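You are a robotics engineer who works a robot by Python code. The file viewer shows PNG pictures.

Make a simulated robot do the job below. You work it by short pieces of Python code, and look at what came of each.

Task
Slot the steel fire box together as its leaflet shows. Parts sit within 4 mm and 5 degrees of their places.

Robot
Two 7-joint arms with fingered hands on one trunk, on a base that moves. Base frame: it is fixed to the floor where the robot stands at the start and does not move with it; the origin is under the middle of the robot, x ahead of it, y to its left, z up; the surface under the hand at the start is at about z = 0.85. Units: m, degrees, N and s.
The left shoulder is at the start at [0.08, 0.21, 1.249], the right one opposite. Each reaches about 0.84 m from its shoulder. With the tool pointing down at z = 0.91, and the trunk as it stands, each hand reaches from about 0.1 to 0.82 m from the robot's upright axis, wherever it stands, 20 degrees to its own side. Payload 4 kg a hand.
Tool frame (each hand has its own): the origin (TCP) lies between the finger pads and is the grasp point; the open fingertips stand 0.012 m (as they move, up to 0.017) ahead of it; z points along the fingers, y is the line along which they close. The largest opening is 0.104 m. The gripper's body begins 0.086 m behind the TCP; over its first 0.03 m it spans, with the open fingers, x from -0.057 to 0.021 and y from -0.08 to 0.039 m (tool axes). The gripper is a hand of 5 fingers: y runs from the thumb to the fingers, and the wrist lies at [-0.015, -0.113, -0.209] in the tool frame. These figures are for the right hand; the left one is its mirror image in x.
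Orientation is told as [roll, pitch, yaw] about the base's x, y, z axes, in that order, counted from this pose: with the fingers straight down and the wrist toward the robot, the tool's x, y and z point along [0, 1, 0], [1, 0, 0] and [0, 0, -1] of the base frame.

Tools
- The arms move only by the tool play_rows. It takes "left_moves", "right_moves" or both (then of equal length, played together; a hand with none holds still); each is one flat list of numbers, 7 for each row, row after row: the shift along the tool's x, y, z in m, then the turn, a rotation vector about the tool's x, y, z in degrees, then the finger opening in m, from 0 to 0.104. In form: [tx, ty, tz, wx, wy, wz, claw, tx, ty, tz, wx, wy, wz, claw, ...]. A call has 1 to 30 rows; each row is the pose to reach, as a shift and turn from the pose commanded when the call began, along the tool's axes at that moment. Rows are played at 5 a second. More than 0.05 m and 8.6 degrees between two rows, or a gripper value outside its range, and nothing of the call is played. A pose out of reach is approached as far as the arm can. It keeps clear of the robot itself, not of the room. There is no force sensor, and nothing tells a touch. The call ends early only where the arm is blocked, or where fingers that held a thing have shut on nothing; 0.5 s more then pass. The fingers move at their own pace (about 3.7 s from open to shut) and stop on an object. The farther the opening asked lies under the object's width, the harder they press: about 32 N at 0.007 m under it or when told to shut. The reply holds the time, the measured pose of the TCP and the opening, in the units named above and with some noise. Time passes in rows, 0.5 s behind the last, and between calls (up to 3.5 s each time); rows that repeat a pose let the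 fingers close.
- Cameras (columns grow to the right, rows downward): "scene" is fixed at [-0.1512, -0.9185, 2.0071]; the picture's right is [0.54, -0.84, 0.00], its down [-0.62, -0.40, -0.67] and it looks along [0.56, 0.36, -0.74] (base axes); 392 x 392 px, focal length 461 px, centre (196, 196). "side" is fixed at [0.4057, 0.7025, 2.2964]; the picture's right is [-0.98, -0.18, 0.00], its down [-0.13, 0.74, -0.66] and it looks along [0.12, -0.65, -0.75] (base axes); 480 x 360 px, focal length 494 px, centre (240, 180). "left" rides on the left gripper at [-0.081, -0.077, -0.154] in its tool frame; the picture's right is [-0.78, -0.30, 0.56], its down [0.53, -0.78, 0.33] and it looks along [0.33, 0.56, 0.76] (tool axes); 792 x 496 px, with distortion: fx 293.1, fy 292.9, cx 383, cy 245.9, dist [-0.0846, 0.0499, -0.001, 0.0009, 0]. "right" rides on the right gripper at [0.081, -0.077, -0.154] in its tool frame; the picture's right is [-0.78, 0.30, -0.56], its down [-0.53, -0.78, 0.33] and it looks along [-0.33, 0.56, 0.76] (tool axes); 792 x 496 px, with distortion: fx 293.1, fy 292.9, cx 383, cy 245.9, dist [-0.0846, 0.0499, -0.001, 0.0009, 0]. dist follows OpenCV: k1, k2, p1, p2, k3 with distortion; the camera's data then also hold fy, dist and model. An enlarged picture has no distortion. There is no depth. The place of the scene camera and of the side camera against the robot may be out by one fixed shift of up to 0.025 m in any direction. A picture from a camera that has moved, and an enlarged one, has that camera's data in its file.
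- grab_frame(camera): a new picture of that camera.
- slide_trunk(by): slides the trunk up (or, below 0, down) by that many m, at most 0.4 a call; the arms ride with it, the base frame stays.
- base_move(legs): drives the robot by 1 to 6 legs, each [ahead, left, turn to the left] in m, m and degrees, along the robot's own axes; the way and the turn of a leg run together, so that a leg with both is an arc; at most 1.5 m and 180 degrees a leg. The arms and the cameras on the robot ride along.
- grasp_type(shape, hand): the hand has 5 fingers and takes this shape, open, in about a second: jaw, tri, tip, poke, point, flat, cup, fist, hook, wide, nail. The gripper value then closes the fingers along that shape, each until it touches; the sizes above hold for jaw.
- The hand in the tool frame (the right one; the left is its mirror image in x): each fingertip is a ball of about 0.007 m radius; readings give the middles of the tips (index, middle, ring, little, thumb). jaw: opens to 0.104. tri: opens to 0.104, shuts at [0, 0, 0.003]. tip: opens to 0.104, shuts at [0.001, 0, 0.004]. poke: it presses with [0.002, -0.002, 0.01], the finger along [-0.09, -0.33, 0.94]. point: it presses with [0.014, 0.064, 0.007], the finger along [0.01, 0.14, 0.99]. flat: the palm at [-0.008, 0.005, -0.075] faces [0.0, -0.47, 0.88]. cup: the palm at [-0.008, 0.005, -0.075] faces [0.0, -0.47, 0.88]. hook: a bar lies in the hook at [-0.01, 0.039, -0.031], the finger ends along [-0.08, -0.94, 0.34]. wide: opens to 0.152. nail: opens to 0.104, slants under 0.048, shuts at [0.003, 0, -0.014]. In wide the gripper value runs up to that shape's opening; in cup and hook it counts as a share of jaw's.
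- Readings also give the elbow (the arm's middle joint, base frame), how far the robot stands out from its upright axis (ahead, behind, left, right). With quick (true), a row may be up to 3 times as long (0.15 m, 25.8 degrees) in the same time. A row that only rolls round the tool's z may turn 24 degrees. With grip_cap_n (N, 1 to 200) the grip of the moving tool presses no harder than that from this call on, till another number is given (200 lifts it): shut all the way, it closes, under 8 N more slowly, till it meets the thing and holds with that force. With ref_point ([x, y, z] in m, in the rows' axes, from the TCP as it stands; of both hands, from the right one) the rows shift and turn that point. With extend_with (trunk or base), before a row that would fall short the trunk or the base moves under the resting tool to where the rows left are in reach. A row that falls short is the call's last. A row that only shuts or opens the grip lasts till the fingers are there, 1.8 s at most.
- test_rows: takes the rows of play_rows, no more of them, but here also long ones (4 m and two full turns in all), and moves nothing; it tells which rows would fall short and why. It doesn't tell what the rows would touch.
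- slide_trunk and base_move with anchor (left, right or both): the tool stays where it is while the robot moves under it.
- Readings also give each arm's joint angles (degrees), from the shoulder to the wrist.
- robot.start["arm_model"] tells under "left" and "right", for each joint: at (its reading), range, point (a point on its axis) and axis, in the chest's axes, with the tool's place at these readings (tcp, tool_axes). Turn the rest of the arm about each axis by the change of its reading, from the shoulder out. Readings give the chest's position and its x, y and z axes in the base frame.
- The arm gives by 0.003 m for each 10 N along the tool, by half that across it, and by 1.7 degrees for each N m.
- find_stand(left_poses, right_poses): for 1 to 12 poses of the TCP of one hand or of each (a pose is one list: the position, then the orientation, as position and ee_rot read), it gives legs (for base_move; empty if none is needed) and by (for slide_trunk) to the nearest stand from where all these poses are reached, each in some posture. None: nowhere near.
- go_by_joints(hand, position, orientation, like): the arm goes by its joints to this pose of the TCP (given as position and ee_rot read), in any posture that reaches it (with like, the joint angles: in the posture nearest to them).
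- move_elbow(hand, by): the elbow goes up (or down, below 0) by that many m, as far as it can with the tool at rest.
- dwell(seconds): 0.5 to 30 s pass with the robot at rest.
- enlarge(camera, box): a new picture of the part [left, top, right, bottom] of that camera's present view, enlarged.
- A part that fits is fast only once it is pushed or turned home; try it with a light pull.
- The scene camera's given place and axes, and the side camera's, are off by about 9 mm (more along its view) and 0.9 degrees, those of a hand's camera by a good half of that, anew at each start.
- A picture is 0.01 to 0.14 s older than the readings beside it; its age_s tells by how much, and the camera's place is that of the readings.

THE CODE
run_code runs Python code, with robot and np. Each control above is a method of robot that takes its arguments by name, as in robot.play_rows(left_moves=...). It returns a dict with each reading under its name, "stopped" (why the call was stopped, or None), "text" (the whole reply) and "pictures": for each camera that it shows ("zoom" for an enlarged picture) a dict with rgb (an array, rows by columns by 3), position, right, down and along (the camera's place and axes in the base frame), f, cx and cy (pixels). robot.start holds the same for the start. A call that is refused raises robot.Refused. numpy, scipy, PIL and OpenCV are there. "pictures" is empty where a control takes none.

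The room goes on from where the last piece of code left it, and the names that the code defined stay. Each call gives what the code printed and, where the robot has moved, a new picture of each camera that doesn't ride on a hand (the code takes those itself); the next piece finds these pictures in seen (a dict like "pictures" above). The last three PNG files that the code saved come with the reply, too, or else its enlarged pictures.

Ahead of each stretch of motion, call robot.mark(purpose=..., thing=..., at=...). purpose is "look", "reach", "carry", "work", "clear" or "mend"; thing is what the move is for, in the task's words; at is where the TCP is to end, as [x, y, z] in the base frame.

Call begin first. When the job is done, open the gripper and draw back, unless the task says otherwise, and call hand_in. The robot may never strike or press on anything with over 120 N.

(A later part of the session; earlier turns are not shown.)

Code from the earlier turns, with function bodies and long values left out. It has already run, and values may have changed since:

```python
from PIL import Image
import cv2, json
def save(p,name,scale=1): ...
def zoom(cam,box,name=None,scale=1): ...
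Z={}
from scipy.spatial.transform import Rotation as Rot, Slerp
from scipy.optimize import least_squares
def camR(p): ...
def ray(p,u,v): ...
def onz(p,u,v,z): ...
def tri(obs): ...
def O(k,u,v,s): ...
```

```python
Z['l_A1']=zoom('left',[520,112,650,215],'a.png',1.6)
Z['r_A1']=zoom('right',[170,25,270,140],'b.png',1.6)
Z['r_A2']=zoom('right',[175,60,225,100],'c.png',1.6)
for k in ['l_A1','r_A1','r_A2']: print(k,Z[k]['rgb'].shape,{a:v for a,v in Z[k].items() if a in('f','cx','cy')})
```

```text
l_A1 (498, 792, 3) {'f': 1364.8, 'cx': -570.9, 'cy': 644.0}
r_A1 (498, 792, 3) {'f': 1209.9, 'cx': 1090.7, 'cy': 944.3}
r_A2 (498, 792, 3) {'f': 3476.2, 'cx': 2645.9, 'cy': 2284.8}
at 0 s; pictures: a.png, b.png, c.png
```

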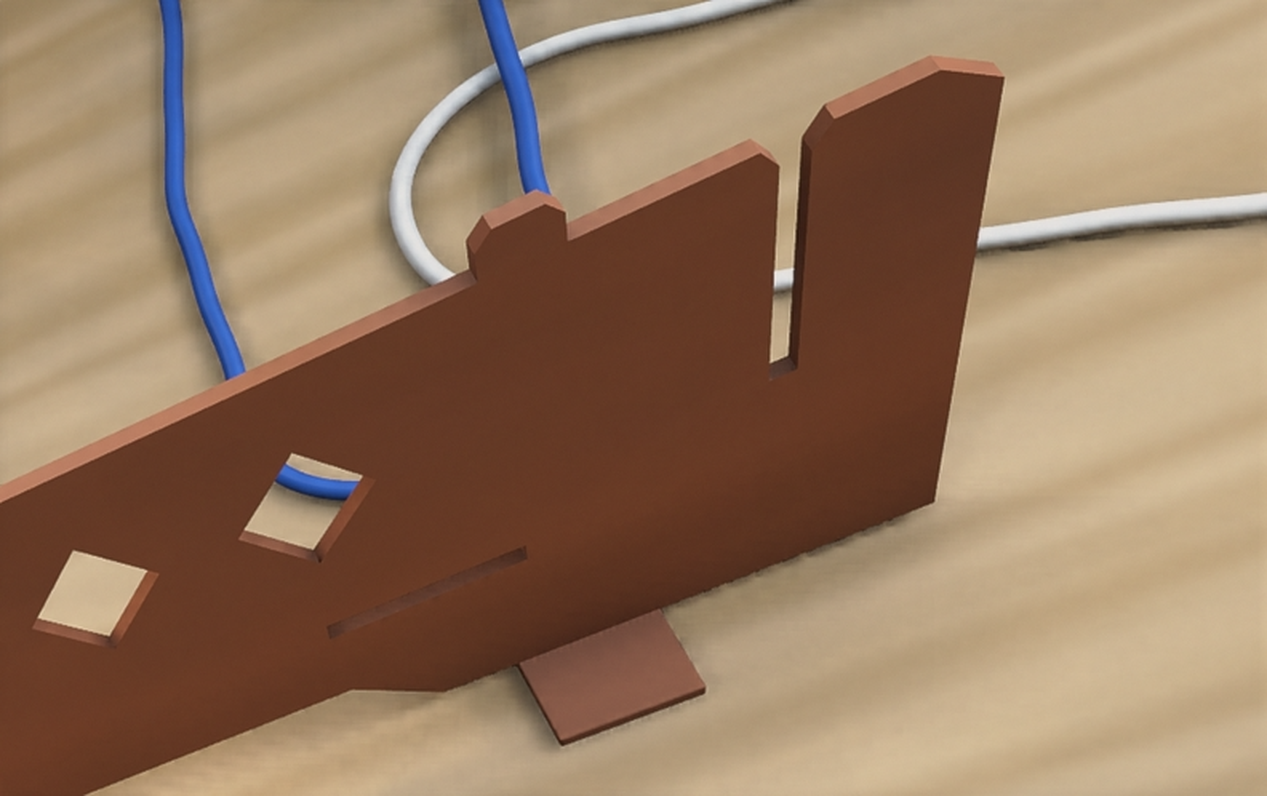

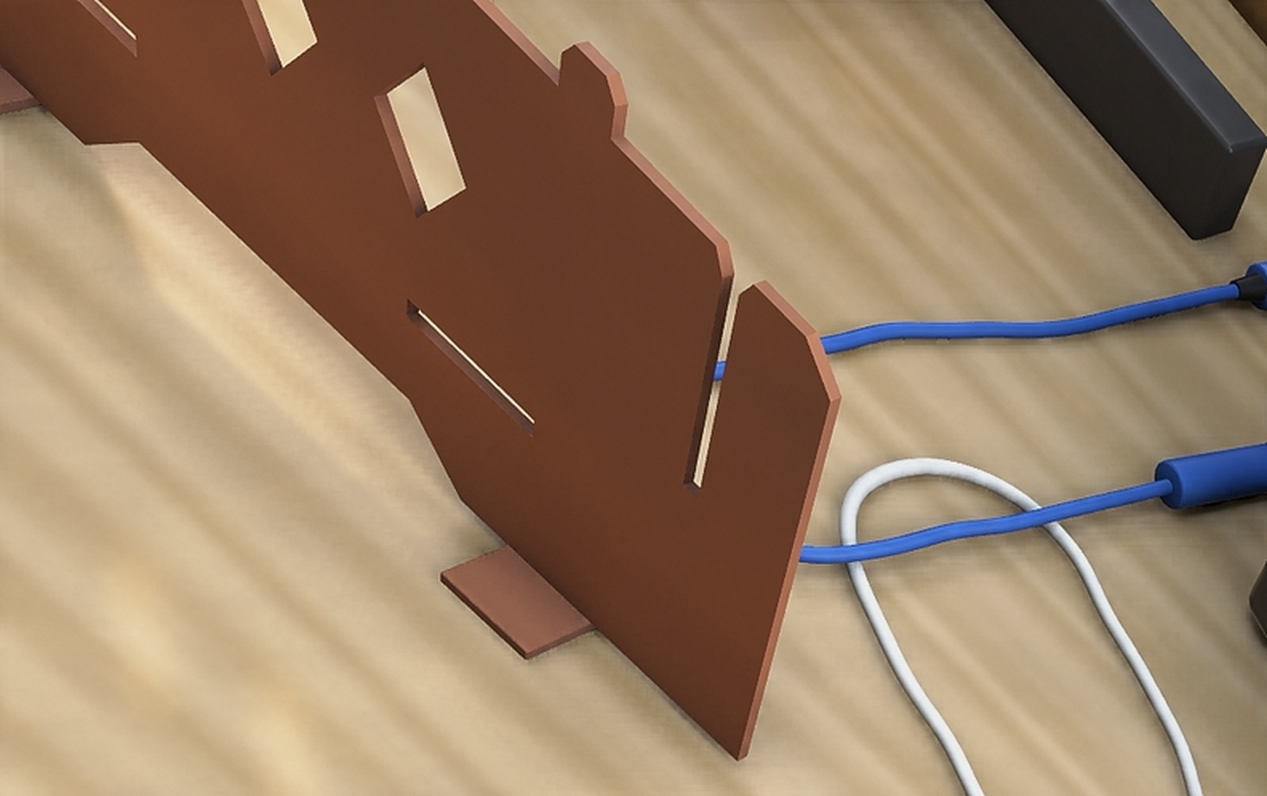

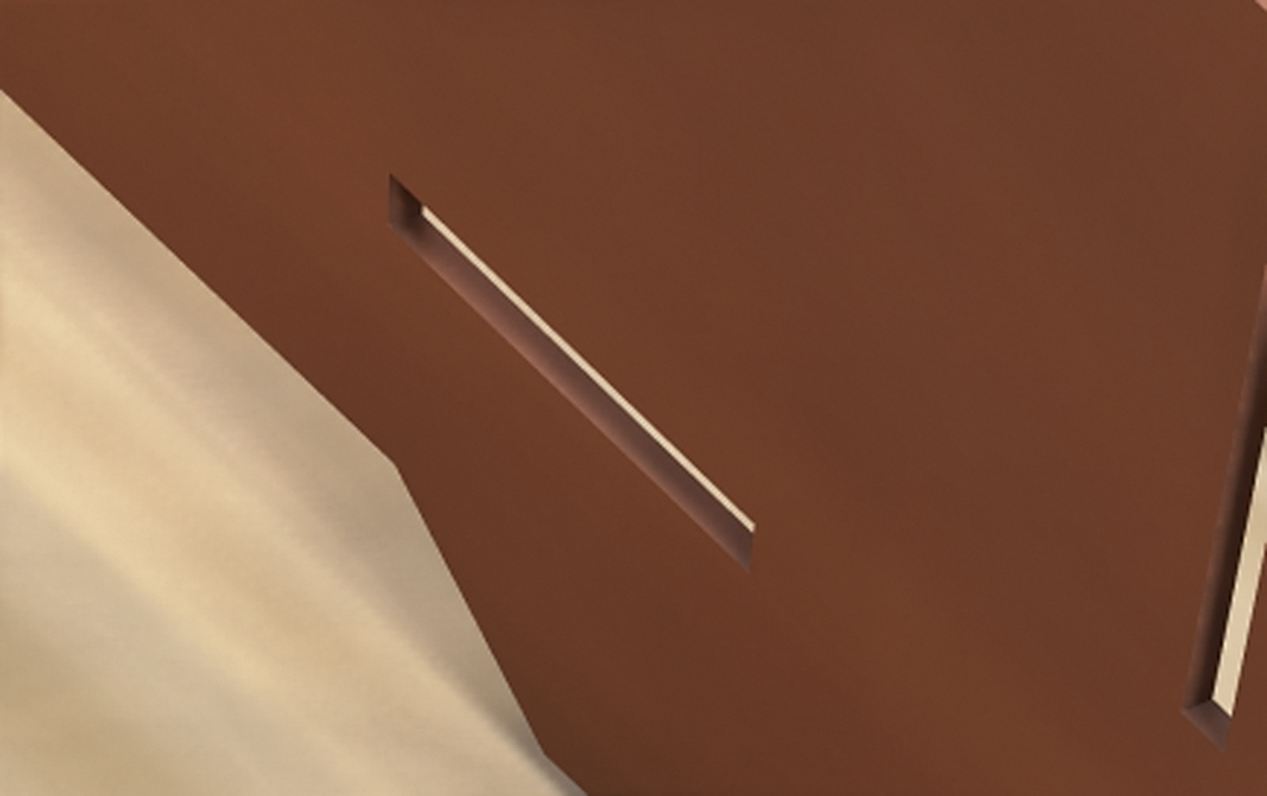

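```python
def proj(p,X):
    Y=(np.atleast_2d(X)-np.array(p['position']))@camR(p)
    return np.c_[p['cx']+p['f']*Y[:,0]/Y[:,2],p['cy']+p['f']*Y[:,1]/Y[:,2]]
def onplane(p,u,v,o,ex,ey):
    c,d=ray(p,u,v);n=np.cross(ex,ey);X=c+d*((o-c)@n)/(d@n);return np.array([(X-o)@ex,(X-o)@ey])*1000
def rect(p,o,ex,ey,xr,yr,s=4,grid=10):
    xs=np.arange(xr[0],xr[1],1/s);ys=np.arange(yr[1],yr[0],-1/s)
    XX,YY=np.meshgrid(xs,ys);P=o+XX.reshape(-1,1)/1000*ex+YY.reshape(-1,1)/1000*ey
    uv=(proj(p,P)-0.5).astype(np.float32)
    im=cv2.remap(p['rgb'],uv[:,0].reshape(XX.shape),uv[:,1].reshape(XX.shape),cv2.INTER_CUBIC)
    if grid:
        ov=im.copy()
        for x in range(int(np.ceil(xr[0]/grid))*grid,int(xr[1]),grid):
            c=int((x-xr[0])*s);cv2.line(ov,(c,0),(c,im.shape[0]),(0,255,255),1)
        for y in range(int(np.ceil(yr[0]/grid))*grid,int(yr[1]),grid):
            c=int((yr[1]-y)*s);cv2.line(ov,(0,c),(im.shape[1],c),(0,255,255),1)
        im=cv2.addWeighted(im,.75,ov,.25,0)
        for x in range(int(np.ceil(xr[0]/(2*grid)))*2*grid,int(xr[1]),2*grid): cv2.putText(im,str(x),(int((x-xr[0])*s),12),0,.4,(0,0,255),1)
        for y in range(int(np.ceil(yr[0]/(2*grid)))*2*grid,int(yr[1]),2*grid): cv2.putText(im,str(y),(0,int((yr[1]-y)*s)),0,.4,(0,0,255),1)
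    return im
ez=np.array([0,0,1.])
a=onz(Z['l_A'],217/1.6,716/1.6,.85);b=onz(Z['l_A'],1114/1.6,369/1.6,.85);o=(a+b)/2;ex=(b-a)/np.linalg.norm(b-a)
print(np.linalg.norm(b-a))
for n,(u,v) in dict(br=(935,502),tr1=(1004,78),tr2=(936,70),s1=(832,118),s2=(812,148),sb1=(797,368),sb2=(770,380),s3=(779,166),s4=(757,153),n1=(568,240),n2=(565,213),n3=(545,204),n4=(491,229),n5=(474,258),n6=(477,283),t1=(526,546),t2=(527,558),t3=(330,639),t4=(327,627),arch1=(445,691),arch2=(352,690),d1=(291,453),d2=(374,479),d3=(319,562),d4=(238,539)).items():
    print(n,onplane(Z['l_A1'],u/1.6,v/1.6,o,ex,ez).round(1))
Image.fromarray(rect(Z['l_A'],o,ex,ez,(-145,145),(-15,140))).save('a.png')
# grate, end, grill from scene / side
def pl2(k1,k2):
    a=tri(k1)[0];b=tri(k2)[0];e=b-a;e[2]=0;print(a,b,np.linalg.norm(e),np.degrees(np.arctan2(e[1],e[0])));return (a+b)/2,e/np.linalg.norm(e)
o1,e1=pl2([O('sc_rack',110,312,2.5),O('sd_rack',712,497,2.5)],[O('sc_rack',540,40,2.5),O('sd_rack',213,321,2.5)])
o2,e2=pl2([O('sc_rack',535,498,2.5),O('sd_rack',802,186,2.5)],[O('sc_rack',792,319,2.5),O('sd_rack',516,91,2.5)])
o3,e3=pl2([O('sc_rack',345,430,2.5),O('sd_rack',824,272,2.5)],[O('sc_rack',753,157,2.5),O('sd_rack',364,118,2.5)])
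Image.fromarray(rect(Z['sd_rack'],o1,e1,ez,(-120,120),(-170,30))).save('b.png')
Image.fromarray(np.hstack([rect(Z['sc_rack'],o2,e2,ez,(-120,120),(-180,15),3.2),rect(Z['sc_rack'],o3,e3,ez,(-120,120),(-180,15),3.2)])).save('c.png')
```

```text
0.2589832757827528
br [129.6  -0.1]
tr1 [129.3 114.5]
tr2 [120.8 123.2]
s1 [108.6 123.2]
s2 [106.4 118.4]
sb1 [106.5  62.7]
sb2 [102.7  62.5]
s3 [102.4 117.8]
s4 [ 99.6 123.1]
n1 [ 75.7 123.1]
n2 [ 75.6 129.6]
n3 [ 73.2 133.7]
n4 [ 66.2 133.8]
n5 [ 63.7 129. ]
n6 [ 63.6 122.8]
t1 [66.2 41.9]
t2 [66.1 37.6]
t3 [33.4 37.2]
t4 [33.4 41.9]
arch1 [49.9  0.1]
arch2 [34.7 14.9]
d1 [ 34.8 100.8]
d2 [45.5 83.1]
d3 [34.7 64.8]
d4 [23.9 82.7]
[ 0.7026 -0.4062  1.0457] [ 0.8952 -0.4586  1.0452] 0.19958391319726265 -15.210357780157722
[ 0.7028 -0.5602  1.047 ] [ 0.8173 -0.5916  1.0466] 0.11874484117464955 -15.335291377699138
[ 0.6828 -0.5033  1.0625] [ 0.8635 -0.5526  1.0617] 0.18735110769423335 -15.237542004455761
at 0 s; pictures: a.png, b.png, c.png
```

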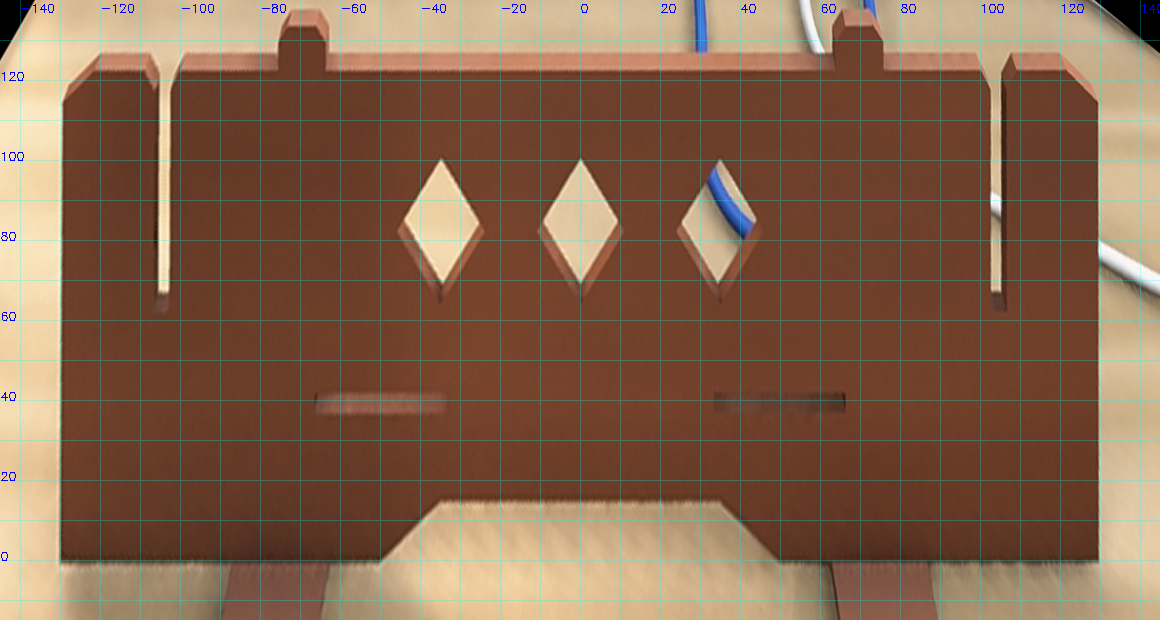

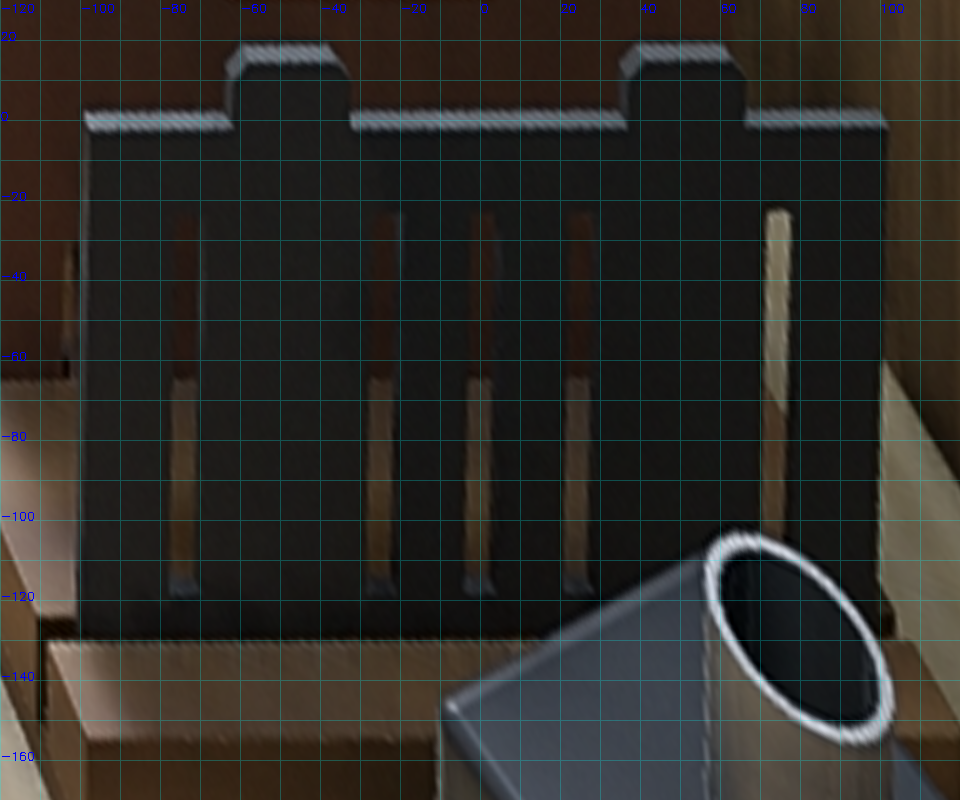

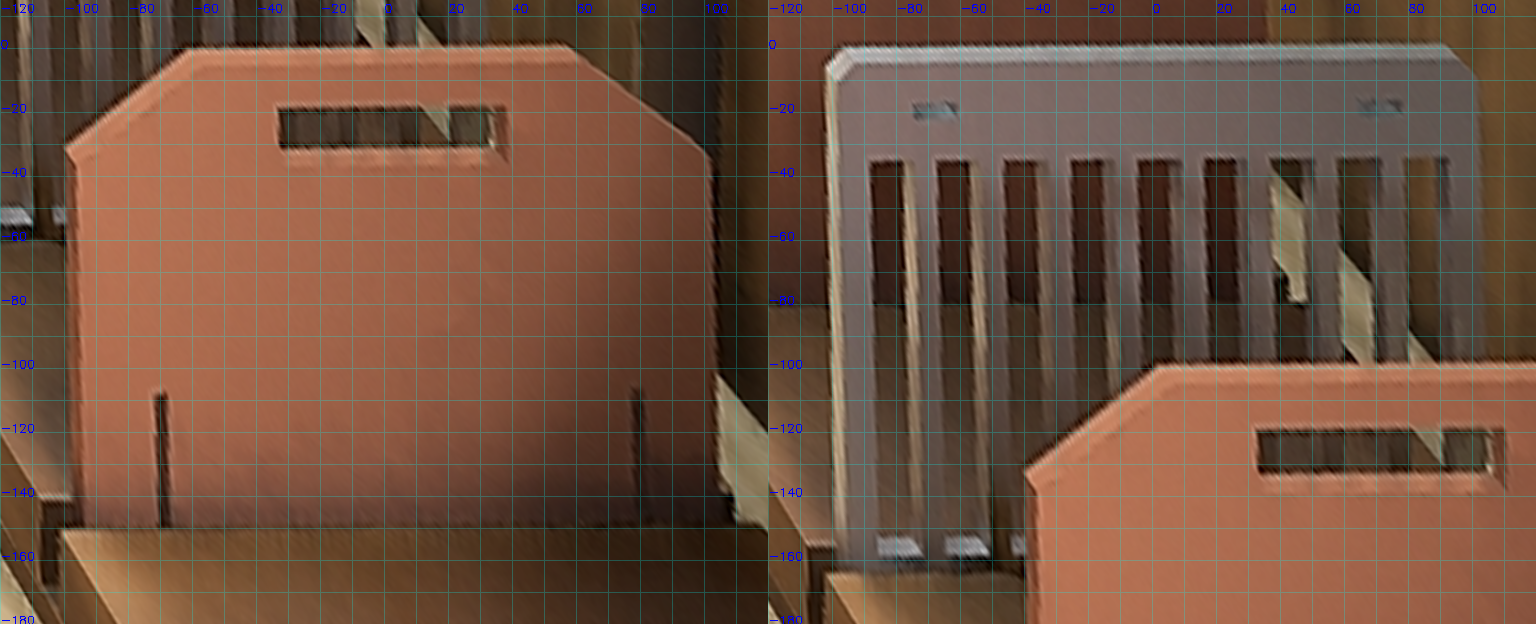

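```python
Z['sd_R']=zoom('side',[272,92,372,172],'a.png',2.5)
Z['sc_R']=zoom('scene',[68,140,180,235],'b.png',2.5)
Z['sc_L']=zoom('scene',[0,50,80,130],'c.png',2.5)
```

```text
at 0 s; pictures: a.png, b.png, c.png
```

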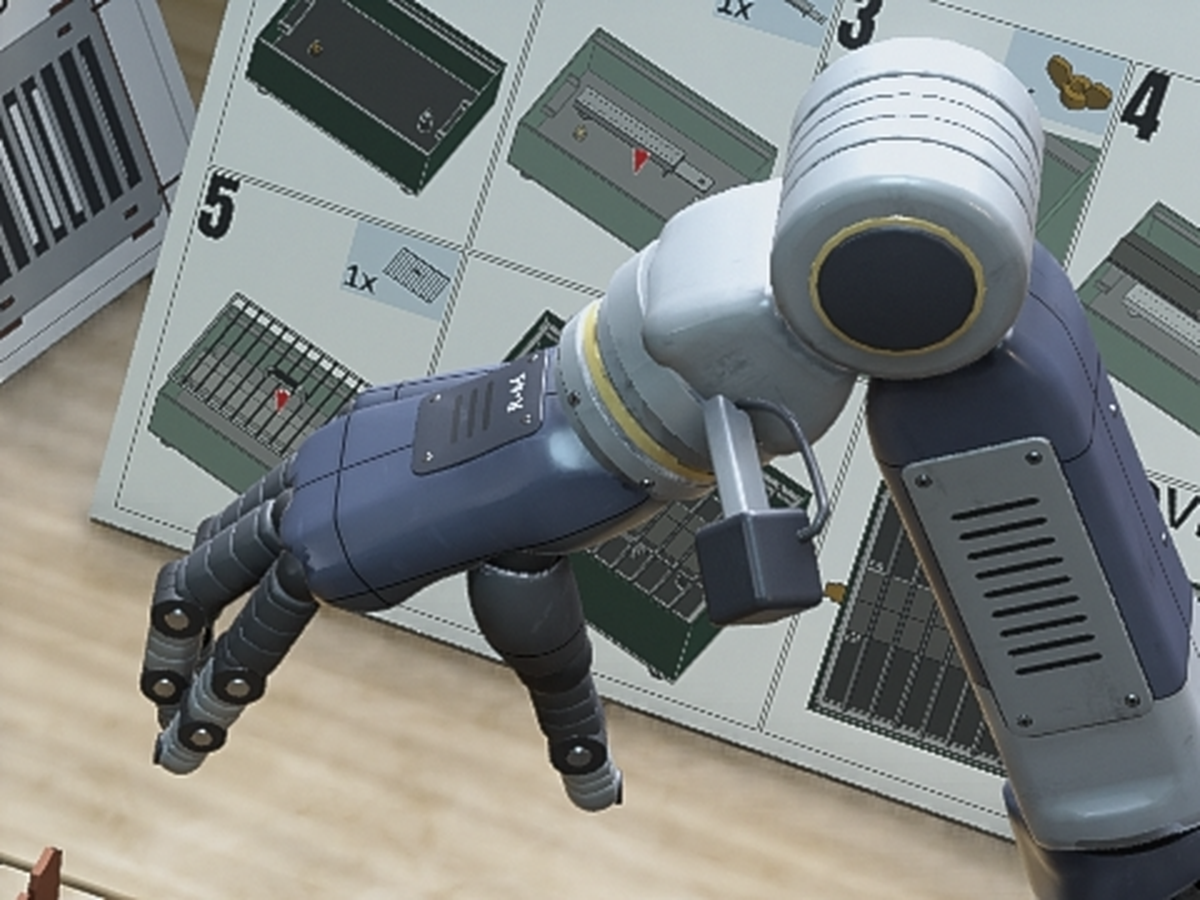

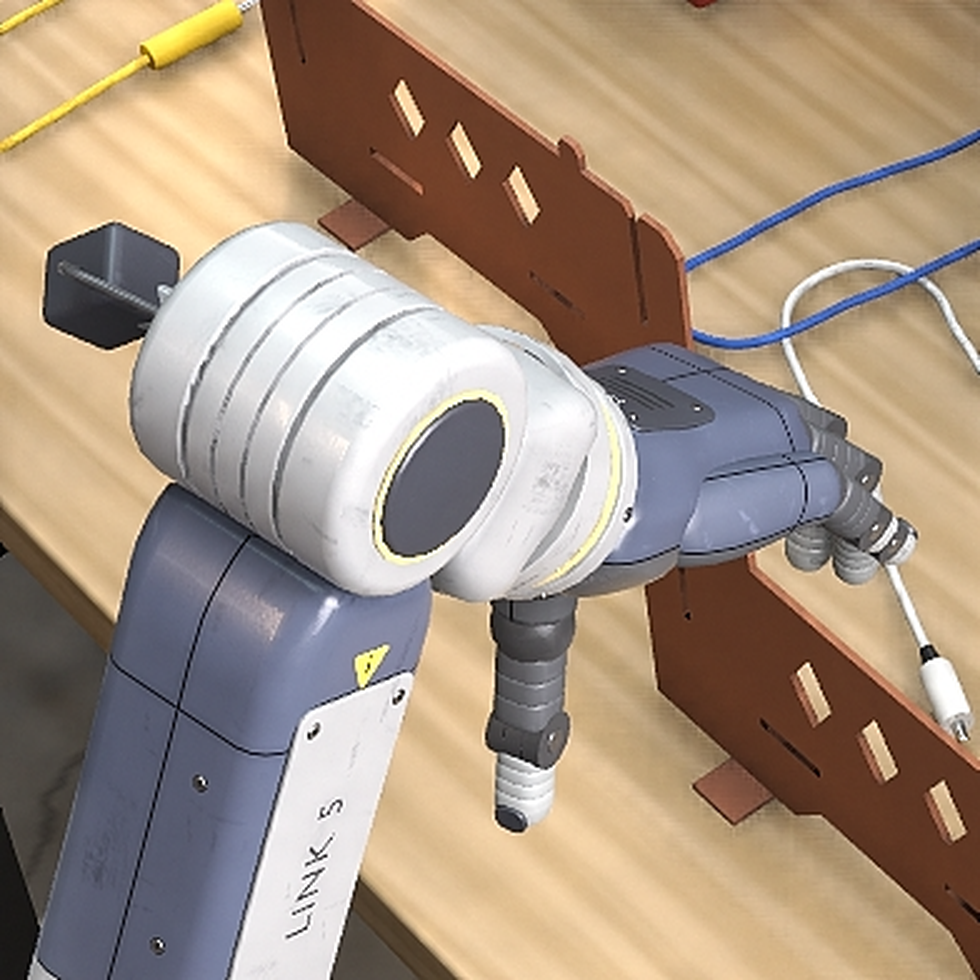

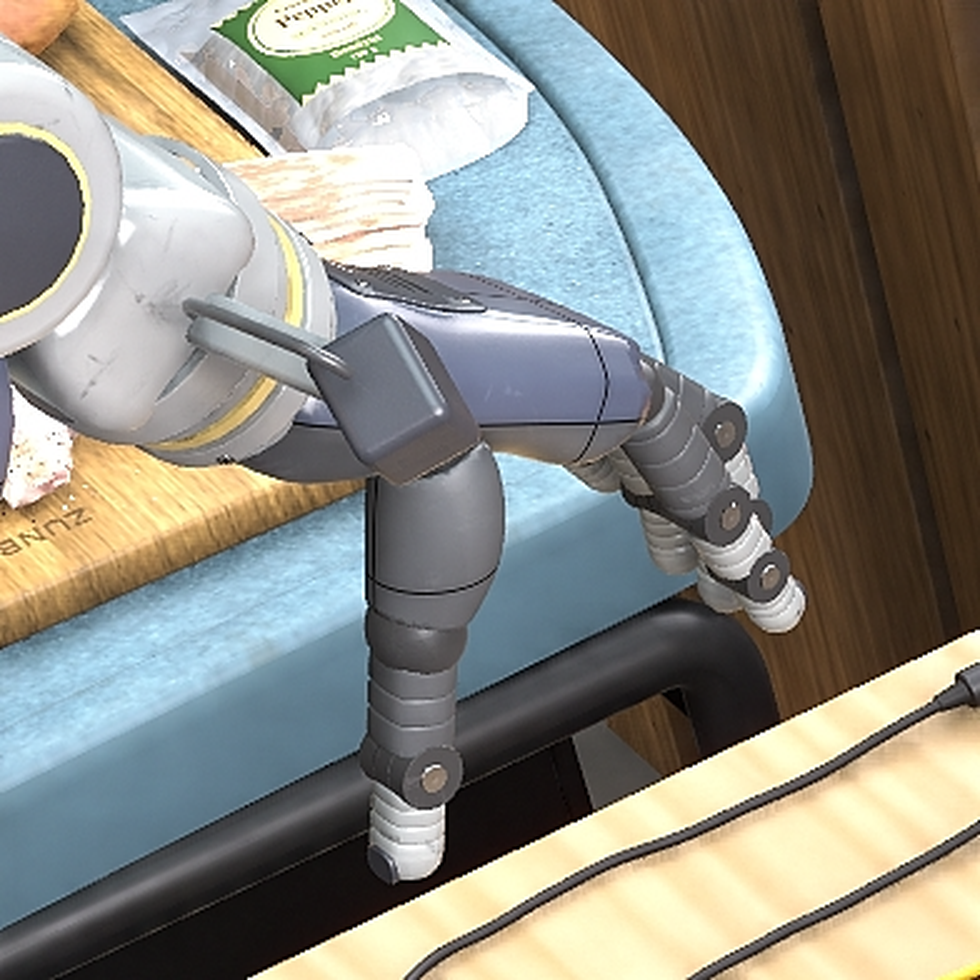

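```python
AM=robot.start['arm_model']
def rodr(a,t):
    K=np.array([[0,-a[2],a[1]],[a[2],0,-a[0]],[-a[1],a[0],0]]);return np.eye(3)+np.sin(t)*K+(1-np.cos(t))*K@K
AMn={h:{k:np.array(v,float) for k,v in AM[h].items()} for h in AM}
for h in AMn: AMn[h]['axis']/=np.linalg.norm(AMn[h]['axis'],axis=1)[:,None]
def fk(h,q):
    m=AMn[h];R=np.eye(3);t=np.zeros(3);P=[];A=[]
    for i in range(7):
        p=R@m['point'][i]+t;a=R@m['axis'][i];P.append(p);A.append(a)
        Q=rodr(a,np.radians(q[i]-m['at'][i]));R=Q@R;t=Q@(t-p)+p
    return R@m['tcp']+t,R@m['tool_axes'].T,np.array(P),np.array(A)
def rv(R): return Rot.from_matrix(R).as_rotvec()
def ik(h,p,R,q0,n=60,cen=0.05):
    m=AMn[h];q=np.array(q0,float);lo,hi=m['range'].T;mid=(lo+hi)/2;half=(hi-lo)/2
    for it in range(n):
        x,Rr,P,A=fk(h,q);e=np.r_[p-x,0.3*rv(R@Rr.T)]
        J=np.vstack([np.cross(A,x-P).T,0.3*A.T])
        Ji=J.T@np.linalg.inv(J@J.T+1e-4*np.eye(6))
        s=(q-mid)/half
        dq=Ji@e+(np.eye(7)-Ji@J)@(-cen*4*s**5)*(it<n-6)
        dq*=min(1,0.35/max(1e-9,np.abs(dq).max()))
        q=np.clip(q+np.degrees(dq),lo,hi)
    x,Rr,P,A=fk(h,q);e=np.r_[p-x,0.3*rv(R@Rr.T)]
    return q,np.linalg.norm(e),np.min(np.minimum(q-lo,hi-q)),P
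TH=np.radians(-15.2);eu=np.array([np.cos(TH),np.sin(TH),0]);ev=np.array([-np.sin(TH),np.cos(TH),0]);RT=np.array([eu,ev,ez]).T
def W(u,v,z): return u*eu+v*ev+z*ez
def UV(p): return np.array(p)@RT
def Ryz(y,z):
    z=np.array(z,float);z/=np.linalg.norm(z);y=np.array(y,float);y=y-z*(y@z);y/=np.linalg.norm(y);return np.array([np.cross(y,z),y,z]).T
def Rax(a,d): a=np.array(a,float);return rodr(a/np.linalg.norm(a),np.radians(d))
R0=np.array([[0,1,0],[1,0,0],[0,0,-1.]]).T
def R_of(e): return Rot.from_euler('xyz',e,degrees=True).as_matrix()@R0
def e_of(R): return Rot.from_matrix(R@R0.T).as_euler('xyz',degrees=True)
def sd(d): return np.sin(np.radians(d))
def cd(d): return np.cos(np.radians(d))
KP={'R1':('right',W(.885,-.21,.96),Ryz(-ev,-ez)),'R1up':('right',W(.885,-.21,1.03),Ryz(-ev,-ez)),
'R2':('right',W(.605,.095,.90),Ryz(-ez,eu*cd(6)-ez*sd(6))),'R2b':('right',W(.495,.095,.91),Ryz(-ez,eu*cd(6)-ez*sd(6))),
'L1':('left',W(.607,.17,.89),Ryz(-ez,-ev*cd(20)-ez*sd(20))),
'R3':('right',W(.619,-.243,.955),Ryz(eu,-ez)),'R4':('right',W(.52,.095,.955),Ryz(eu,-ez)),
'R5':('right',W(.885,-.36,1.0),Ryz(-ev,-ez)),'R5p':('right',W(.617,.2,1.0),Ryz(-ev,-ez)),'R6p':('right',W(.617,-.01,1.0),Ryz(-ev,-ez))}
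rng=np.random.default_rng(0)
def solve(h,p,R,base,tries=8,q0=None):
    bu,bv,hd,dz=base;c=W(bu,bv,1.2493+dz);Rb=Rax(ez,hd);best=None
    for i in range(tries):
        lo,hi=AMn[h]['range'].T
        s=(q0 if q0 is not None else AMn[h]['at']) if i==0 else rng.uniform(lo*.7,hi*.7)
        q,e,mg,P=ik(h,Rb.T@(p-c),Rb.T@R,s,40)
        sc=mg if e<1e-3 else -e*1000
        if best is None or sc>best[0]: best=(sc,q,UV(P[3]@Rb.T+c),UV(P[5]@Rb.T+c))
    return best
for base in [(0.22,0.05,-15.2,0.0),(0.20,0.08,-5,0.03),(0.12,0.1,-15.2,0.0)]:
    print(base)
    for k,(h,p,R) in KP.items():
        b=solve(h,p,R,base);print(' ',k,round(b[0],1),b[1].round(0),'elb',b[2].round(2),'wr',b[3].round(2))
print(robot.find_stand(right_poses=[list(KP[k][1])+list(e_of(KP[k][2])) for k in ['R1','R1up']])['text'])
print(robot.find_stand(right_poses=[list(KP[k][1])+list(e_of(KP[k][2])) for k in ['R1','R1up','R2','R2b','R3','R4']],left_poses=[list(KP['L1'][1])+list(e_of(KP['L1'][2]))])['text'])
print(robot.find_stand(right_poses=[list(KP[k][1])+list(e_of(KP[k][2])) for k in ['R2','R2b','R3','R4']],left_poses=[list(KP['L1'][1])+list(e_of(KP['L1'][2]))])['text'])
```

```text
(0.22, 0.05, -15.2, 0.0)
  R1 19.5 [-16.  77.  61.  21. -95. -86.  89.] elb [ 0.57 -0.06  1.17] wr [ 0.87 -0.1   1.17]
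  R1up 23.4 [ -18.   85.   72.   25. -108.  -89.   83.] elb [ 0.57 -0.05  1.22] wr [ 0.87 -0.1   1.24]
  R2 31.2 [ -49.    5.  -19.   98.  -42.  -84. -114.] elb [ 0.31 -0.16  0.95] wr [0.41 0.11 1.03]
  R2b 12.4 [ -10.    4.  -83.  104.  -44. -103.  -98.] elb [ 0.32 -0.17  0.95] wr [0.3  0.11 1.04]
  L1 20.7 [-38.  78. 121. 101. -61. -94.  17.] elb [0.52 0.07 1.2 ] wr [0.59 0.33 1.07]
  R3 22.8 [-34.  92. 114. 124. 141.  75.  75.] elb [0.54 0.02 1.27] wr [ 0.51 -0.26  1.16]
  R4 22.8 [ 51. -43. -97. 118. -62. -80.  21.] elb [ 0.15 -0.01  1.03] wr [0.41 0.08 1.16]
  R5 20.0 [ 20.  86. -93.  22.  54. -88.  94.] elb [ 0.57 -0.28  1.23] wr [ 0.87 -0.25  1.21]
  R5p 6.7 [-74.  87.  96.  33.  58. 108. -53.] elb [0.36 0.14 1.24] wr [0.6  0.31 1.21]
  R6p 24.3 [-83.  97. 106.  88.  44.  76. -83.] elb [0.32 0.14 1.29] wr [0.6  0.1  1.21]
(0.2, 0.08, -5, 0.03)
  R1 28.3 [ -6.  73.  70.  30.  79.  79. -97.] elb [ 0.58 -0.01  1.19] wr [ 0.87 -0.1   1.17]
  R1up 33.5 [ -9.  89. 100.  35.  46.  75. -99.] elb [0.59 0.01 1.28] wr [ 0.87 -0.1   1.24]
  R2 44.4 [  10.  -14.  -55.  103.  -51.  -68. -120.] elb [ 0.23 -0.13  0.99] wr [0.41 0.11 1.03]
  R2b 34.5 [   2.  -32.  -58.  107.  -70.  -70. -109.] elb [ 0.15 -0.15  1.03] wr [0.3  0.11 1.04]
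  L1 46.9 [  46.   49.  -94.   86. -101.   68.  -65.] elb [0.35 0.5  1.08] wr [0.59 0.33 1.07]
  R3 27.7 [-59. -34.  88. 119.  39. -76.  -2.] elb [ 0.24 -0.26  1.03] wr [ 0.51 -0.26  1.16]
  R4 22.2 [ 45. -37. -78. 125. -54. -77.  23.] elb [ 0.15 -0.02  1.04] wr [0.41 0.08 1.16]
  R5 22.4 [ 30.  72. -29.  24.  -9. -88.  81.] elb [ 0.57 -0.21  1.17] wr [ 0.87 -0.25  1.21]
  R5p 19.7 [-71.  90. 108.  53.  47.  95. -58.] elb [0.34 0.19 1.29] wr [0.6  0.31 1.21]
  R6p 27.7 [ -76.   71.   88.   97. -108.  -87.   80.] elb [0.31 0.17 1.18] wr [0.6  0.1  1.21]
(0.12, 0.1, -15.2, 0.0)
  R1 -359.8 [-13. 100. -36.   2.  -1. -69.  95.] elb [ 0.49 -0.05  1.29] wr [0.77 0.03 1.36]
  R1up -300.0 [ -18.   84. -106.    2. -109.   83. -106.] elb [ 0.49 -0.04  1.22] wr [0.76 0.08 1.18]
  R2 31.2 [  17.   47. -103.   96.   -2.  -84.  -89.] elb [ 0.4  -0.19  1.05] wr [0.41 0.11 1.03]
  R2b 30.4 [ 32. -36. -68. 109. 121.  54.  38.] elb [ 0.03 -0.03  1.01] wr [0.3  0.11 1.04]
  L1 50.2 [ 47.  63. -97.  80. -86.  62. -63.] elb [0.37 0.52 1.11] wr [0.59 0.33 1.07]
  R3 39.0 [-25.  79. 100. 100. -41. -76. -84.] elb [0.46 0.04 1.2 ] wr [ 0.51 -0.26  1.16]
  R4 14.3 [ -69.   18.   31.  114.  150.   96. -156.] elb [ 0.22 -0.03  0.96] wr [0.41 0.08 1.16]
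  R5 -281.6 [ 16. 102.  17.   2. -56. -72.  93.] elb [ 0.48 -0.18  1.29] wr [ 0.76 -0.27  1.39]
  R5p 8.7 [-55.  88. 102.  18.  49. 106. -56.] elb [0.35 0.15 1.24] wr [0.6  0.31 1.21]
  R6p 29.5 [-64.  81.  87.  73.  63.  86. -97.] elb [0.31 0.17 1.2 ] wr [0.6  0.1  1.21]
legs: [[0.3, 0.0, 0.0]]
by: 0.0
legs: [[0.3, 0.0, 0.0]]
by: 0.0
legs: [[0.15, 0.0, 0.0]]
by: 0.0
at 0 s; pictures: scene, side
```

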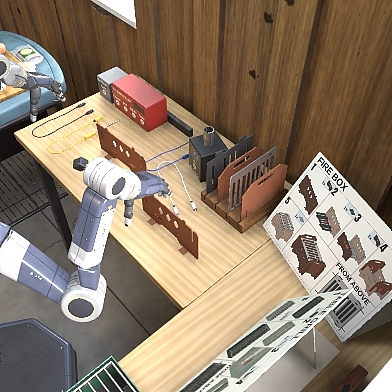

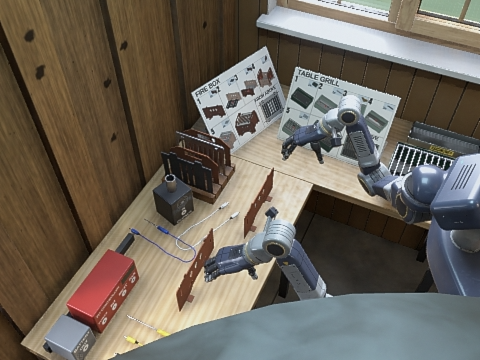

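```python
SH=dict(sH=124.,sc=9.,sw=2.1,sd=62.5,scw=2.5,sch=5.,nh=11.,nw=6.,ncw=2.5,nch=4.5,tw=16.5,tz=40.,th=2.3,t=3.,dz=83.,dw=11.,dh=18.,sx=105.,sL=130.,
        gL=100.,gW=72.5,gt=17.,gtw=15.,gcw=4.,gch=6.,gs=50.,gsw=4.,
        eL=100.,eH=170.,ecx=60.,ecy=30.,eh0=135.,eh1=153.,ehw=35.,es=62.5,esw=2.1,ex=75.,
        rL=101.,rW=93.,rc=8.,rhx=70.,rhw=7.5,rhh=2.5,rs=61.,rsw=6.5,rp=21.,ry=75.)
def mir(h): return h+[(-x,y) for x,y in h[::-1]]
def box(x0,x1,y0,y1): return [(x0,y0),(x0,y1),(x1,y1),(x1,y0)]   # clockwise (hole)
def shape(kind,S=None):
    S=S or SH;g=type('o',(),S)
    if kind=='side':
        h=[(35,15),(50,0),(g.sL,0),(g.sL,g.sH-g.sc),(g.sL-g.sc,g.sH),(g.sx+g.sw+g.scw,g.sH),(g.sx+g.sw,g.sH-g.sch),(g.sx+g.sw,g.sd),(g.sx-g.sw,g.sd),(g.sx-g.sw,g.sH-g.sch),(g.sx-g.sw-g.scw,g.sH),
           (70+g.nw,g.sH),(70+g.nw,g.sH+g.nh-g.nch),(70+g.nw-g.ncw,g.sH+g.nh),(70-g.nw+g.ncw,g.sH+g.nh),(70-g.nw,g.sH+g.nh-g.nch),(70-g.nw,g.sH)]
        L=[mir(h)]+[box(c-g.tw,c+g.tw,g.tz-g.th,g.tz+g.th) for c in(-50,50)]+[[(c,g.dz-g.dh),(c-g.dw,g.dz),(c,g.dz+g.dh),(c+g.dw,g.dz)] for c in(-35,0,35)]
    if kind=='grate':
        q=[(g.gL,g.gW),(50+g.gtw,g.gW),(50+g.gtw,g.gW+g.gt-g.gch),(50+g.gtw-g.gcw,g.gW+g.gt),(50-g.gtw+g.gcw,g.gW+g.gt),(50-g.gtw,g.gW+g.gt-g.gch),(50-g.gtw,g.gW)]
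        L=[mir([(x,-y) for x,y in q[::-1]]+q)]+[box(c-g.gsw,c+g.gsw,-g.gs,g.gs) for c in(-75,-25,0,25,75)]
    if kind=='end':
        h=[(g.ex-g.esw-g.scw,0),(g.ex-g.esw,g.sch),(g.ex-g.esw,g.es),(g.ex+g.esw,g.es),(g.ex+g.esw,g.sch),(g.ex+g.esw+g.scw,0),(g.eL,0),(g.eL,g.eH-g.ecy),(g.ecx,g.eH)]
        L=[mir(h),box(-g.ehw,g.ehw,g.eh0,g.eh1)]
    if kind=='grill':
        h=[(g.rL-g.rc,-g.rW),(g.rL,-g.rW+g.rc),(g.rL,g.rW-g.rc),(g.rL-g.rc,g.rW)]
        L=[mir(h)]+[box(a*g.rhx-g.rhw,a*g.rhx+g.rhw,b*g.ry-g.rhh,b*g.ry+g.rhh) for a in(-1,1) for b in(-1,1)]+[box(i*g.rp-g.rsw,i*g.rp+g.rsw,-g.rs,g.rs) for i in range(-4,5)]
    L=[np.array(l,float)/1000 for l in L]
    return np.vstack(L),np.vstack([np.roll(l,-1,0) for l in L]),g.t/2000
def mkT(R,p): T=np.eye(4);T[:3,:3]=R;T[:3,3]=p;return T
def dT(x): return mkT(Rot.from_rotvec(x[3:]).as_matrix(),x[:3])
def logT(T): return np.r_[T[:3,3],rv(T[:3,:3])]
inv=np.linalg.inv
def ap(T,X): return np.asarray(X)@T[:3,:3].T+T[:3,3]
def inside(a,b,P):
    x=P[:,0:1];y=P[:,1:2];c=((a[:,1]>y)!=(b[:,1]>y))
    xi=a[:,0]+(y-a[:,1])*(b[:,0]-a[:,0])/np.where(b[:,1]==a[:,1],1,b[:,1]-a[:,1])
    return ((c&(x<xi)).sum(1)%2)==1
DC={c:np.eye(4) for c in['scene','side','left','right']}
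def Tcam(p): return mkT(camR(p),np.array(p['position'],float))@DC[p['cam']]@p.get('jit',np.eye(4))
def pj(p,X,Tc=None):
    Y=ap(inv(Tcam(p) if Tc is None else Tc),np.atleast_2d(X));return np.c_[p['cx']+p['f']*Y[:,0]/Y[:,2],p['cy']+p['f']*Y[:,1]/Y[:,2]]
def cor(p):
    T=Tcam(p);q=dict(p);q.update(position=T[:3,3],right=T[:3,0],down=T[:3,1],along=T[:3,2]);return q
def blocked(kind,T,X,c):
    a,b,t=shape(kind);Ti=inv(T);Xl=ap(Ti,X);cl=ap(Ti,c);out=np.zeros(len(X),bool)
    for zz in(-t,0,t):
        s=(zz-Xl[:,2])/(cl[2]-Xl[:,2]+1e-12);P=Xl+s[:,None]*(cl-Xl)
        out|=(s>1e-4)&(s<1)&inside(a,b,P)
    return out
def samples(kind,T,p,step=.003,others=(),crease=True):
    a,b,t=shape(kind);c=Tcam(p)[:3,3];cl=ap(inv(T),c);fs=np.sign(cl[2]);rows=[]
    for i in range(len(a)):
        d=b[i]-a[i];L=np.linalg.norm(d);n=np.array([d[1],-d[0]])/L;vis=(cl[:2]-a[i])@n>0
        k=max(1,int(L/step))
        for s in (np.arange(k)+.5)/k:
            if vis:
                rows.append((i,s,-fs,0))
                if crease: rows.append((i,s,fs,1))
            else: rows.append((i,s,fs,0))
    r=np.array(rows);X=ap(T,spts(kind,r));ok=~blocked(kind,T,X,c)
    for k2,T2 in others: ok&=~blocked(k2,T2,X,c)
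    ok&=ap(inv(Tcam(p)),X)[:,2]>.02
    uv=pj(p,X);h,w=p['rgb'].shape[:2];ok&=(uv[:,0]>4)&(uv[:,0]<w-4)&(uv[:,1]>4)&(uv[:,1]<h-4)
    if 'mask' in p:
        ok[ok]&=~p['mask'][uv[ok,1].astype(int),uv[ok,0].astype(int)]
    return r[ok]
def spts(kind,r,S=None,ds=0):
    a,b,t=shape(kind,S);i=r[:,0].astype(int);d=b[i]-a[i]
    P=a[i]+d*r[:,1:2]+ds*d/np.linalg.norm(d,axis=1)[:,None];return np.c_[P,r[:,2]*t]
def match(kind,T,p,rng_=4,others=(),step=.003,thr=5,crease=True):
    r=samples(kind,T,p,step,others,crease)
    if len(r)==0: return None
    uv=pj(p,ap(T,spts(kind,r)));tg=pj(p,ap(T,spts(kind,r,ds=.001)))-uv;tg/=np.linalg.norm(tg,axis=1)[:,None]+1e-12;n=np.c_[tg[:,1],-tg[:,0]]
    if 'sm' not in p: p['sm']=cv2.GaussianBlur(np.sqrt(p['rgb'].astype(np.float32)*255),(0,0),.6)
    ss=np.arange(-rng_-1,rng_+1.01,.25);prof=[]
    for o_ in(-2,-1,0,1,2):
        G=(uv[:,None]+o_*tg[:,None]+ss[None,:,None]*n[:,None]-.5).astype(np.float32)
        prof.append(cv2.remap(p['sm'],G[...,0],G[...,1],cv2.INTER_CUBIC,borderMode=cv2.BORDER_REPLICATE))
    pm=np.mean(prof,0);g=np.linalg.norm(pm[:,4:]-pm[:,:-4],axis=2);gt=np.linalg.norm(prof[3]-prof[1],axis=2)[:,2:-2]/2;s2=ss[2:-2]
    pk=np.zeros_like(g,bool);pk[:,1:-1]=(g[:,1:-1]>=g[:,:-2])&(g[:,1:-1]>g[:,2:]);pk&=(g>thr)&(gt<.35*g)
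    sc=np.where(pk,np.minimum(g,25)**.5*np.exp(-.5*(s2/(.6*rng_))**2),0);j=sc.argmax(1);ii=np.arange(len(r));ok=sc[ii,j]>0
    j=np.clip(j,1,len(s2)-2);den=g[ii,j-1]-2*g[ii,j]+g[ii,j+1];off=s2[j]+.25*np.clip(.5*(g[ii,j-1]-g[ii,j+1])/np.where(den==0,1,den),-1,1)
    return dict(r=r[ok],uv=(uv+off[:,None]*n)[ok],n=n[ok],tot=len(r),off=off[ok])
def overlay(p,objs,name=None,s=1.6,pts=None):
    im=cv2.resize(p['rgb'],None,fx=s,fy=s,interpolation=cv2.INTER_CUBIC)
    for j,(kind,T) in enumerate(objs):
        r=samples(kind,T,p,.002,[o for i,o in enumerate(objs) if i!=j])
        if len(r)==0: continue
        for (u,v),c in zip(pj(p,ap(T,spts(kind,r)))*s,r[:,3]): cv2.circle(im,(int(u*16-8),int(v*16-8)),14,(0,255,255) if c else (0,255,0),-1,cv2.LINE_AA,4)
    if pts is not None:
        for u,v in pj(p,pts)*s: cv2.circle(im,(int(u),int(v)),3,(255,0,0),-1)
    if name: Image.fromarray(im).save(name)
    return im
def pnp(p,T0,prs,s=1.6):
    X=np.array([a for a,b in prs],float)/1000;U=np.array([b for a,b in prs],float)/s
    r=least_squares(lambda x:np.r_[(pj(p,ap(T0@dT(x),X))-U).ravel(),x*3],np.zeros(6));return T0@dT(r.x)
def fit(kind,T,pics,ranges=(6,4,2.5,2),others=(),sig=(.02,.1),verbose=True,crease=True):
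    T0=T.copy()
    for rg in ranges:
        M=[(p,match(kind,T,p,rg,others,crease=crease)) for p in pics];M=[(p,m,spts(kind,m['r']),Tcam(p)) for p,m in M if m is not None and len(m['r'])]
        def f(x):
            Tn=T@dT(x);e=logT(inv(T0)@Tn)
            return np.concatenate([((pj(p,ap(Tn,X),Tc)-m['uv'])*m['n']).sum(1) for p,m,X,Tc in M]+[e[:3]/sig[0],e[3:]/sig[1]])
        r=least_squares(f,np.zeros(6),loss='cauchy',f_scale=max(.5,rg/4),x_scale=[.001]*3+[.01]*3);T=T@dT(r.x)
    if verbose: print(kind,'n',[(len(m['r']),m['tot']) for p,m,X,Tc in M],'med',np.median(np.abs(r.fun)).round(2))
    return T
for k in Z: Z[k]['cam']={'sc':'scene','sd':'side','r':'right','l':'left'}[k.split('_')[0]]
def upright(c,xdir): xdir=np.array(xdir,float);xdir/=np.linalg.norm(xdir);return mkT(np.array([xdir,ez,np.cross(xdir,ez)]).T,c)
TA=upright([.696,-.1,.85],[-.0558,-.2529,0]);TB=upright([.535,-.397,.85],[-.066,-.255,0])
# the +Z face of both sides looks at the robot
TI={}
TI['l_A']=pnp(Z['l_A'],TA,[((-130,0,1.5),(217,716)),((130,0,1.5),(1114,369)),((130,115,1.5),(1161,85)),((-130,115,1.5),(65,579))])
TI['l_A1']=TI['l_A']
TI['r_A']=pnp(Z['r_A'],TA,[((-130,0,1.5),(150,3)),((130,0,1.5),(930,740)),((130,115,1.5),(1003,455)),((-35,65,1.5),(440,77)),((64,124,1.5),(786,206))])
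TI['r_A1']=TI['r_A']
TI['r_B']=pnp(Z['r_B'],TB,[((-130,0,1.5),(303,247)),((130,0,1.5),(802,726)),((130,115,1.5),(962,670)),((-130,115,1.5),(360,69))])
TI['sc_B']=pnp(Z['sc_B'],TB,[((-130,0,1.5),(161,308)),((130,0,1.5),(832,919)),((130,115,1.5),(835,640)),((-64,124,1.5),(291,146))],2.5)
TI['sc_A']=pnp(Z['sc_A'],TA,[((-130,0,1.5),(197,468)),((130,115,1.5),(742,628)),((-130,115,1.5),(136,173)),((35,15,1.5),(548,712))],2.5)
ims=[]
for k in TI:
    TI[k]=fit('side',TI[k],[Z[k]]);print(k,UV(TI[k][:3,3]),UV(TI[k][:3,1]),UV(TI[k][:3,0]))
overlay(Z['l_A1'],[('side',TI['l_A1'])],'a.png');overlay(Z['r_B'],[('side',TI['r_B'])],'b.png');_=overlay(Z['sc_B'],[('side',TI['sc_B'])],'c.png',2.5)
```

```text
side n [(599, 625)] med 0.24
l_A [0.7001 0.0854 0.8476] [-0.0021 -0.0007  1.    ] [ 0.0485 -0.9988 -0.0006]
side n [(321, 341)] med 0.19
l_A1 [0.7005 0.0853 0.8471] [-0.0017  0.0018  1.    ] [ 0.0456 -0.999   0.0019]
side n [(458, 468)] med 0.19
r_A [0.6896 0.0941 0.8531] [-0.007  -0.0083  0.9999] [ 0.0621 -0.998  -0.0079]
side n [(347, 358)] med 0.18
r_A1 [0.6894 0.0939 0.8535] [-0.0072 -0.0086  0.9999] [ 0.061  -0.9981 -0.0081]
side n [(605, 625)] med 0.18
r_B [ 0.6184 -0.2436  0.8538] [-0.0064 -0.0014  1.    ] [ 0.0143 -0.9999 -0.0013]
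side n [(549, 638)] med 0.12
sc_B [ 0.6159 -0.2231  0.8599] [-0.0089 -0.0177  0.9998] [ 0.0177 -0.9997 -0.0175]
side n [(532, 632)] med 0.1
sc_A [0.6892 0.1193 0.8585] [-0.008  -0.0191  0.9998] [ 0.063  -0.9978 -0.0185]
at 0 s; pictures: a.png, b.png, c.png
```

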